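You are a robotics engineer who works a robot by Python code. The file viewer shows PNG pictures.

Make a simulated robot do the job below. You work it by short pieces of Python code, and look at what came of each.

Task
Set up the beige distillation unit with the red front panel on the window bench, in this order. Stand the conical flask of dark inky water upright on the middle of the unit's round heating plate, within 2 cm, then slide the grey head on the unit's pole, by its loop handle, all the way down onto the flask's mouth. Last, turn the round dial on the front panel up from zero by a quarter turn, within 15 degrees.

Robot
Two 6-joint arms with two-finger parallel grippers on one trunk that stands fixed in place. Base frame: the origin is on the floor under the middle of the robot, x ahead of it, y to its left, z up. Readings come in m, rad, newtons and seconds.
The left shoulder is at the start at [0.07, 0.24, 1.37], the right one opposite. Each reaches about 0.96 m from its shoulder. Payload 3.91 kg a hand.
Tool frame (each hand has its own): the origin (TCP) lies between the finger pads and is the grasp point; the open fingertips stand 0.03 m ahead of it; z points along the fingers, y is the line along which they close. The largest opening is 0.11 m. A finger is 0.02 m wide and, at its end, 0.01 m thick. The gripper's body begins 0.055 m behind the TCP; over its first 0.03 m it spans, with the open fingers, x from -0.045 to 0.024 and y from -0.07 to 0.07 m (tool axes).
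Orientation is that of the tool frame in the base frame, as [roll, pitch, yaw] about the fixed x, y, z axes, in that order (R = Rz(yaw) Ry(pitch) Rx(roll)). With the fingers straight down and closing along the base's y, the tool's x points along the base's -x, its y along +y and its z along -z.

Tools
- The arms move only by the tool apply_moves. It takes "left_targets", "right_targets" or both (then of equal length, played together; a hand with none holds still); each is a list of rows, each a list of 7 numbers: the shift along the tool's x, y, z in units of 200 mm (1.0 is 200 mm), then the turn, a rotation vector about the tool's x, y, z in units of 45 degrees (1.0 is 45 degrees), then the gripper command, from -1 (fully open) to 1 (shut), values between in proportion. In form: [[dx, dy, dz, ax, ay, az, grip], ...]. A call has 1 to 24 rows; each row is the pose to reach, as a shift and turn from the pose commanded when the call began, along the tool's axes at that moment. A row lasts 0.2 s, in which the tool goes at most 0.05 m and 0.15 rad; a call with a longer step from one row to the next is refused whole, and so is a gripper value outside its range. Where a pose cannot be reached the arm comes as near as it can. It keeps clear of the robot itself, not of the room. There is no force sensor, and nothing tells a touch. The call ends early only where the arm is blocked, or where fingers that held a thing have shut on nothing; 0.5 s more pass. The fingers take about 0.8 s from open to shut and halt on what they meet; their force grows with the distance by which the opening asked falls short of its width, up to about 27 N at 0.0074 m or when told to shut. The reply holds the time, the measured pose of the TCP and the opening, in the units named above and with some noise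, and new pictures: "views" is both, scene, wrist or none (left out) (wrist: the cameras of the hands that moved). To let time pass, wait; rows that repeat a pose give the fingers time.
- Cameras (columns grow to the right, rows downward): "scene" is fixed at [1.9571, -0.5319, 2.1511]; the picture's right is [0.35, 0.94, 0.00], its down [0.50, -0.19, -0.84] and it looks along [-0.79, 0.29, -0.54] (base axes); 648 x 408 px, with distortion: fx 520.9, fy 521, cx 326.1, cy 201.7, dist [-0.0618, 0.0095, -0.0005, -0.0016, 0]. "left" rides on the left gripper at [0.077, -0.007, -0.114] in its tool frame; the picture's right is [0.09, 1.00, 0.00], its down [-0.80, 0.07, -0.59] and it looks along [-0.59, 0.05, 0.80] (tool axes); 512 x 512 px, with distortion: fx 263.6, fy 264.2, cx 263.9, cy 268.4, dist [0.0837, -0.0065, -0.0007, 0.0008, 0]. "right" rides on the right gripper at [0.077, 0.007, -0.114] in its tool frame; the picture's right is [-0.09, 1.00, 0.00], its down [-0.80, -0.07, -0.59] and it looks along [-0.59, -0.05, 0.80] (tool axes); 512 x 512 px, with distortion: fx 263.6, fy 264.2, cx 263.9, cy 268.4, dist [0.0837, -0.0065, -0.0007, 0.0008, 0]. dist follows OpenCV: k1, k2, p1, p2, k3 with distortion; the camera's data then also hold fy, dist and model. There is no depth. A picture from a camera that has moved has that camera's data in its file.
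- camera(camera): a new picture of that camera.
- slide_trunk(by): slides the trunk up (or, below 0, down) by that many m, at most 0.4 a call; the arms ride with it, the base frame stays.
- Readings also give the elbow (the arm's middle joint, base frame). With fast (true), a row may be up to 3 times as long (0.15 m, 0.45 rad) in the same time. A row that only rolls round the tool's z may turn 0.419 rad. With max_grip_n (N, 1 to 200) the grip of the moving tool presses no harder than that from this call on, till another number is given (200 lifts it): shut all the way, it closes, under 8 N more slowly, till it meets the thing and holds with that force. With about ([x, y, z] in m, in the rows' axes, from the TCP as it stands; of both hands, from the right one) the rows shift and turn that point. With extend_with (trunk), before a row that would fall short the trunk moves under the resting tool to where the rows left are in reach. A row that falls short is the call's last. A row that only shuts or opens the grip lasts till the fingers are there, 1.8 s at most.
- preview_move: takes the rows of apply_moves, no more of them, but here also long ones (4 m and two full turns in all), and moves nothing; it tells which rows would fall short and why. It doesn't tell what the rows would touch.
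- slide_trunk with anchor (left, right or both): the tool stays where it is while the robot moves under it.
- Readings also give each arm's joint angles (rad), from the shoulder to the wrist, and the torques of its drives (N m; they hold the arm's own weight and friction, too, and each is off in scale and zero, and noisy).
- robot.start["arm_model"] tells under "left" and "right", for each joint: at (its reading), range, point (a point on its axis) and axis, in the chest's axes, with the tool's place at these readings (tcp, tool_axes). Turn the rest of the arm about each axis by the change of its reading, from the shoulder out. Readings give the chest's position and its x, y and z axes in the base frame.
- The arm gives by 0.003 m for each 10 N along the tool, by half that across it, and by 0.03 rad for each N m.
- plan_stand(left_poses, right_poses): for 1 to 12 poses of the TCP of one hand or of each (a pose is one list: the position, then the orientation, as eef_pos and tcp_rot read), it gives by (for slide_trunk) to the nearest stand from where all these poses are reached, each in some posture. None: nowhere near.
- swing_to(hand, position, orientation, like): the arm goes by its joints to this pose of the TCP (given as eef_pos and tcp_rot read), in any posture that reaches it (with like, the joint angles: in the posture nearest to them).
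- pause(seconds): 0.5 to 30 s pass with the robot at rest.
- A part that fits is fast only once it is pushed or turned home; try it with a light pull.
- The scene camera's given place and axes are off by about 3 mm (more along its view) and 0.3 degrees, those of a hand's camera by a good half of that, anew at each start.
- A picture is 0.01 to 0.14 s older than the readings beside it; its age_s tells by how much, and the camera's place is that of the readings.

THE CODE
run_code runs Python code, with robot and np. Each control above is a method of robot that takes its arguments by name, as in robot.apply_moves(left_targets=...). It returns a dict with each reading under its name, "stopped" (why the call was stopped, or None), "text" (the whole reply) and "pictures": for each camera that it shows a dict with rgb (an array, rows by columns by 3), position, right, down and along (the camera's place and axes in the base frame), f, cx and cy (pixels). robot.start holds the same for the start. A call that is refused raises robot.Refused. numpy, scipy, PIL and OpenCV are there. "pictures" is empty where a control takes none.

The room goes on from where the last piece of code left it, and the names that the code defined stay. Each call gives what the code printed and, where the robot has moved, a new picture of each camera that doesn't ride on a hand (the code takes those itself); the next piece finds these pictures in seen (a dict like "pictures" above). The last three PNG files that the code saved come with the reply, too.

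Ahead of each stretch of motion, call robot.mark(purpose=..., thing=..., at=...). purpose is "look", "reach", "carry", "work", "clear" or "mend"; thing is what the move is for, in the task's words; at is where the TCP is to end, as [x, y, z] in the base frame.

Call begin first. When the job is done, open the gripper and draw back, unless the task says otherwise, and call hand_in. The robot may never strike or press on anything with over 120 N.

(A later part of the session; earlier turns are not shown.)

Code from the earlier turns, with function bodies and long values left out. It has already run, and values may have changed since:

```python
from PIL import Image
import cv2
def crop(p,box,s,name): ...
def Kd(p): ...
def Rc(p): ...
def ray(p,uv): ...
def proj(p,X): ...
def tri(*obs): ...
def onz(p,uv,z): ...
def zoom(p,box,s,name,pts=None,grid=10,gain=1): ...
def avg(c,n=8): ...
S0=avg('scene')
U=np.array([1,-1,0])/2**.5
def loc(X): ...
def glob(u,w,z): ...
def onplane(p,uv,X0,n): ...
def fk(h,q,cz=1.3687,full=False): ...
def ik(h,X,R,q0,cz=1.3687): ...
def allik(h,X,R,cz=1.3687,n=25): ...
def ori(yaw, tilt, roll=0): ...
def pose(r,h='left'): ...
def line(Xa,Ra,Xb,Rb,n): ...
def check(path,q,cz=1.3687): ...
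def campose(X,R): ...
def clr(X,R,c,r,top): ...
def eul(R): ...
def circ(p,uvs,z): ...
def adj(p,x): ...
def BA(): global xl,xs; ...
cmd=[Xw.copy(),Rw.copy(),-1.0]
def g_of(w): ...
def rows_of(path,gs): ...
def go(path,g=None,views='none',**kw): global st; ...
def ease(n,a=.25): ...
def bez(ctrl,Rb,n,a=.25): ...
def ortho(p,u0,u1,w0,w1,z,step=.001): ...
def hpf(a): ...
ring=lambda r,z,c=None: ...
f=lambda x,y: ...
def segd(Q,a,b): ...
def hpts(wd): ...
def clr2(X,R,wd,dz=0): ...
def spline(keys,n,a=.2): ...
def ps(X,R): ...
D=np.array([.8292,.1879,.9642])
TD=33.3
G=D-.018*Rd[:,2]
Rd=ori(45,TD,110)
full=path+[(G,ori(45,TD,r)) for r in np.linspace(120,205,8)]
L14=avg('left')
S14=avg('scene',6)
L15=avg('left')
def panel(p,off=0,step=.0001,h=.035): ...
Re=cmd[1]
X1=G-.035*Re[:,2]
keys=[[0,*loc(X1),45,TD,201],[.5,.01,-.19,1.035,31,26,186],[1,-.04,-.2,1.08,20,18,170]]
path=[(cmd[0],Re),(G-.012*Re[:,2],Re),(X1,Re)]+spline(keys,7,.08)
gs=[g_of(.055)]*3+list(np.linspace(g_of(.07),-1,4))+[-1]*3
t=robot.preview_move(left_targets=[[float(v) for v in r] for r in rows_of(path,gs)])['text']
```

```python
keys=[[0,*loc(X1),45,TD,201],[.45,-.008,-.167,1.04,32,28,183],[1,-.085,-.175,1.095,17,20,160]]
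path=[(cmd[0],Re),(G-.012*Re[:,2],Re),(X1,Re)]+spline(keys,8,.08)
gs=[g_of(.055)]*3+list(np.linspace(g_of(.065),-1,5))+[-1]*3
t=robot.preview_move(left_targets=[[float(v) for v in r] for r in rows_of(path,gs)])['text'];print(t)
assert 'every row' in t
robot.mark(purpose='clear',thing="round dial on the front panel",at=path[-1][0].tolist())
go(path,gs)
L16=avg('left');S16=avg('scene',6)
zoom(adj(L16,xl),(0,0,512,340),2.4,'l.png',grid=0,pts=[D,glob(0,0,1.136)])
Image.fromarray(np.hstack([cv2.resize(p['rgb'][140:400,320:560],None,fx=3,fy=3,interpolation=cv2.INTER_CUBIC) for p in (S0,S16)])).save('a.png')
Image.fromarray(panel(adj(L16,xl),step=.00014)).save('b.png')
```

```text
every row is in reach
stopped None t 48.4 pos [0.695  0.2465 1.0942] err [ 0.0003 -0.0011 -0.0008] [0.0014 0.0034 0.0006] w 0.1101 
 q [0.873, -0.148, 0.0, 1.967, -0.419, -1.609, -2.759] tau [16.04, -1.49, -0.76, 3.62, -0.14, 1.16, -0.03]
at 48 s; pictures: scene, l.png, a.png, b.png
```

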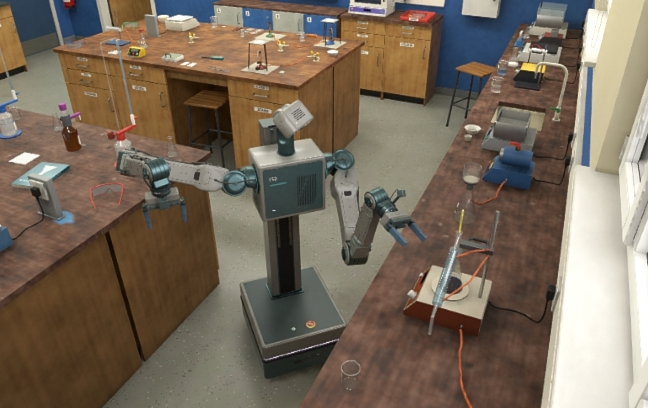

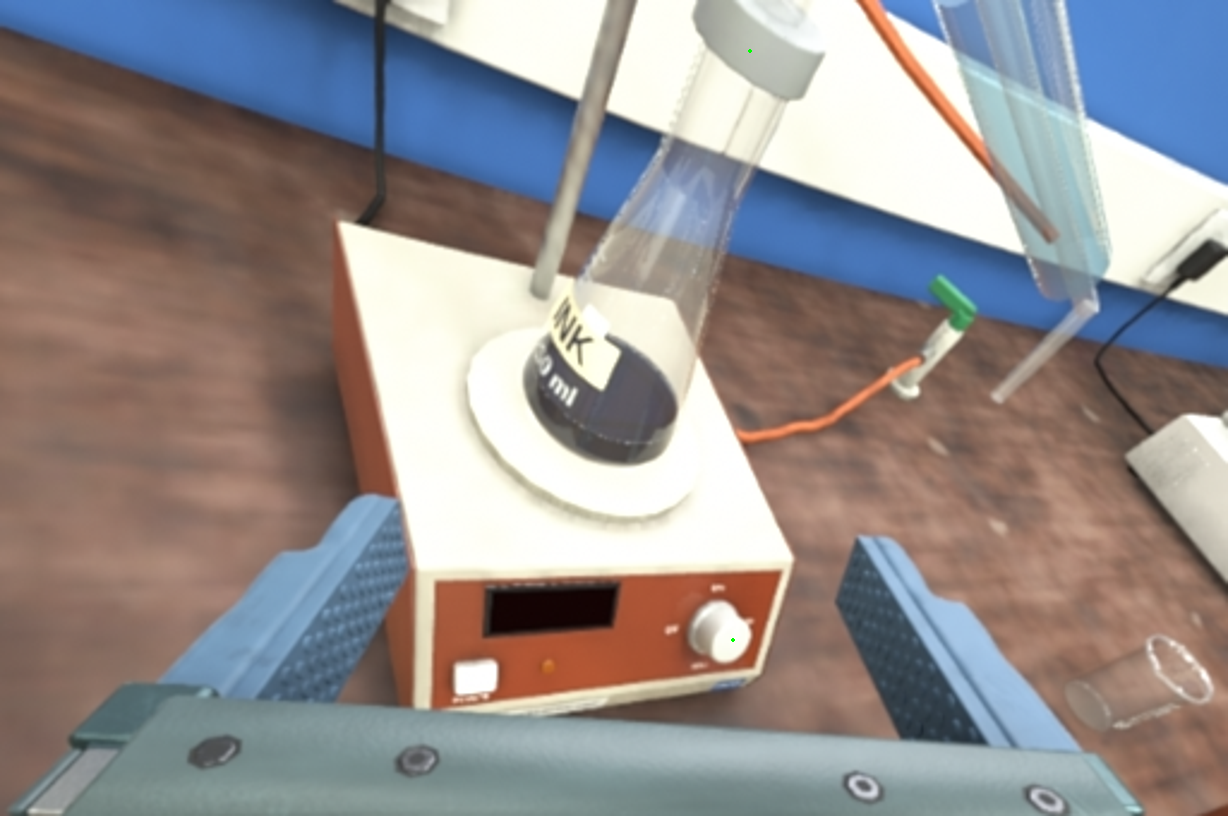

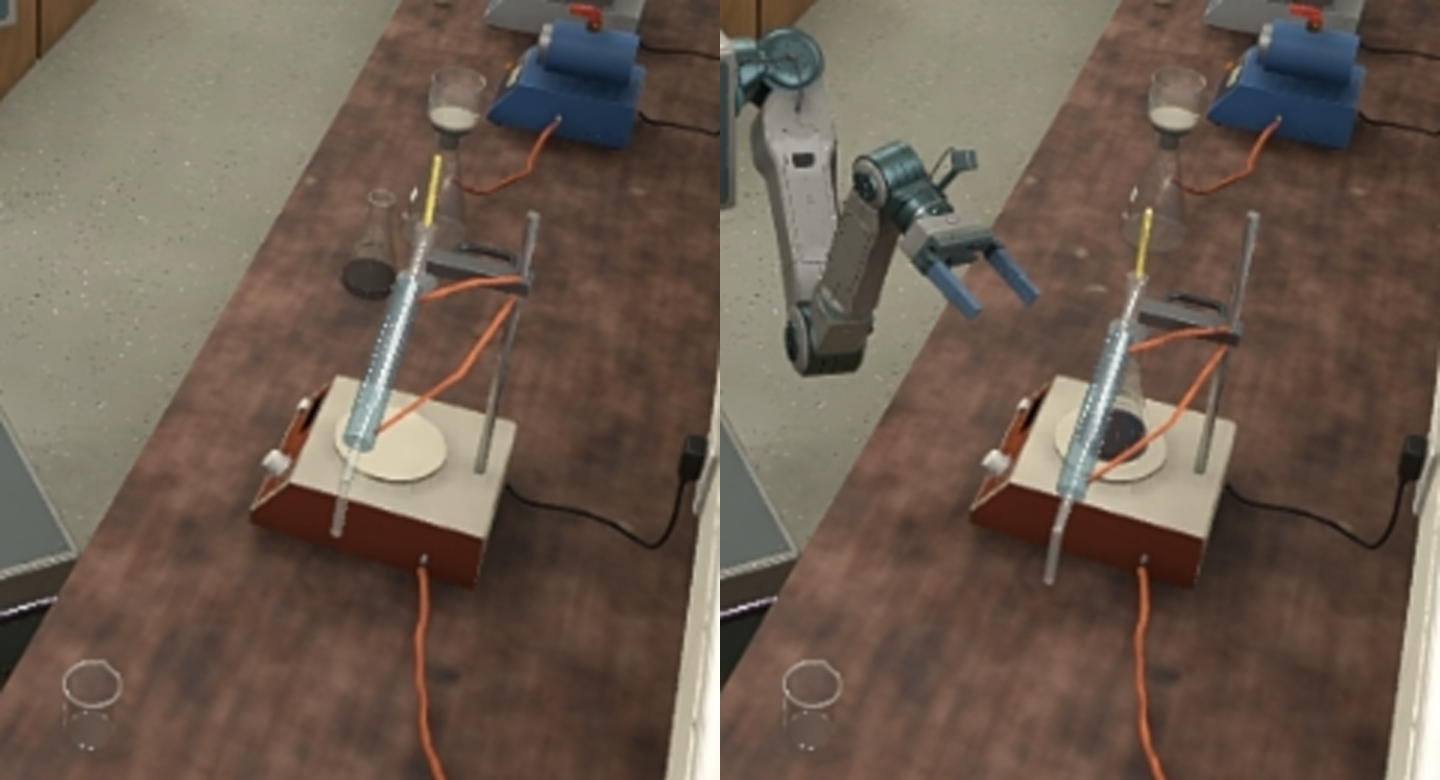

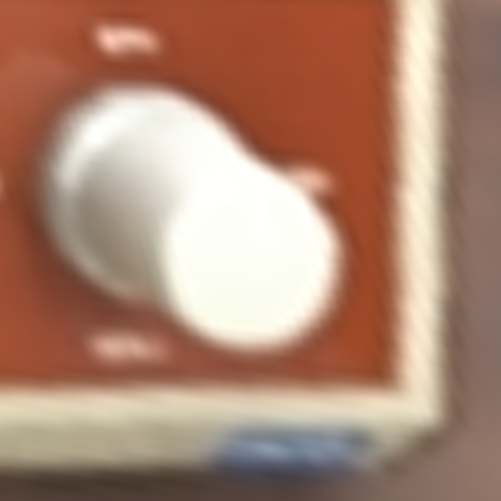

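```python
ps_=[robot.camera(camera='left')['pictures']['left'] for i in range(40)]
p=dict(L16);p['rgb']=np.mean([q['rgb'].astype('float32') for q in ps_],0)
im=panel(adj(p,xl),step=.00007,h=.018)
outs=[]
for ch in (2,0):
    a=im[...,ch];c=a[150:360,150:360];lo,hi=np.percentile(c,[1,99.8]);print(lo,hi);outs.append(np.clip((a-lo+1)/(hi-lo+2),0,1)*255)
Image.fromarray(np.hstack(outs).astype('uint8')).save('b.png')
```

```text
239.34417053222657 252.5531128540039
251.0211476135254 259.5229364013673
at 48 s; pictures: b.png
```

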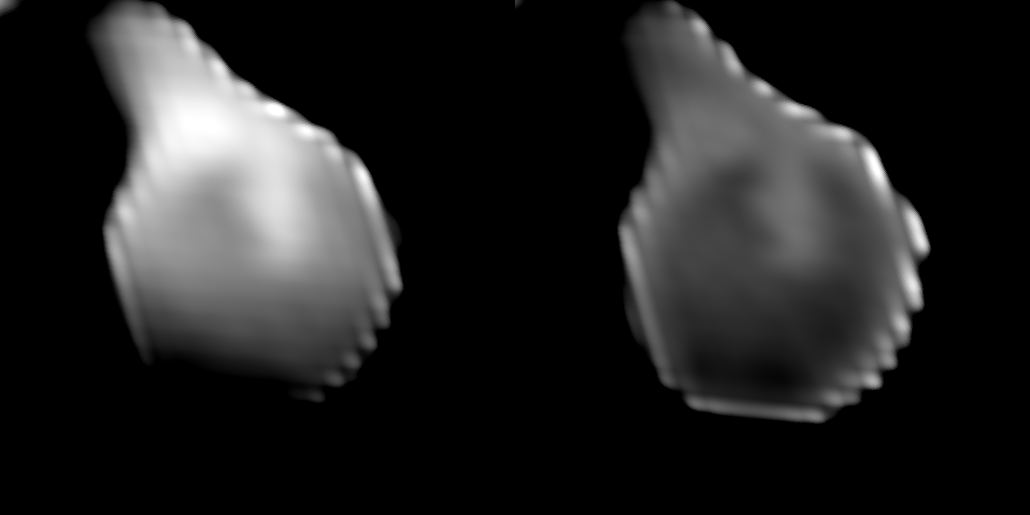

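Request:
hand_in()

```text
Handed in.
```

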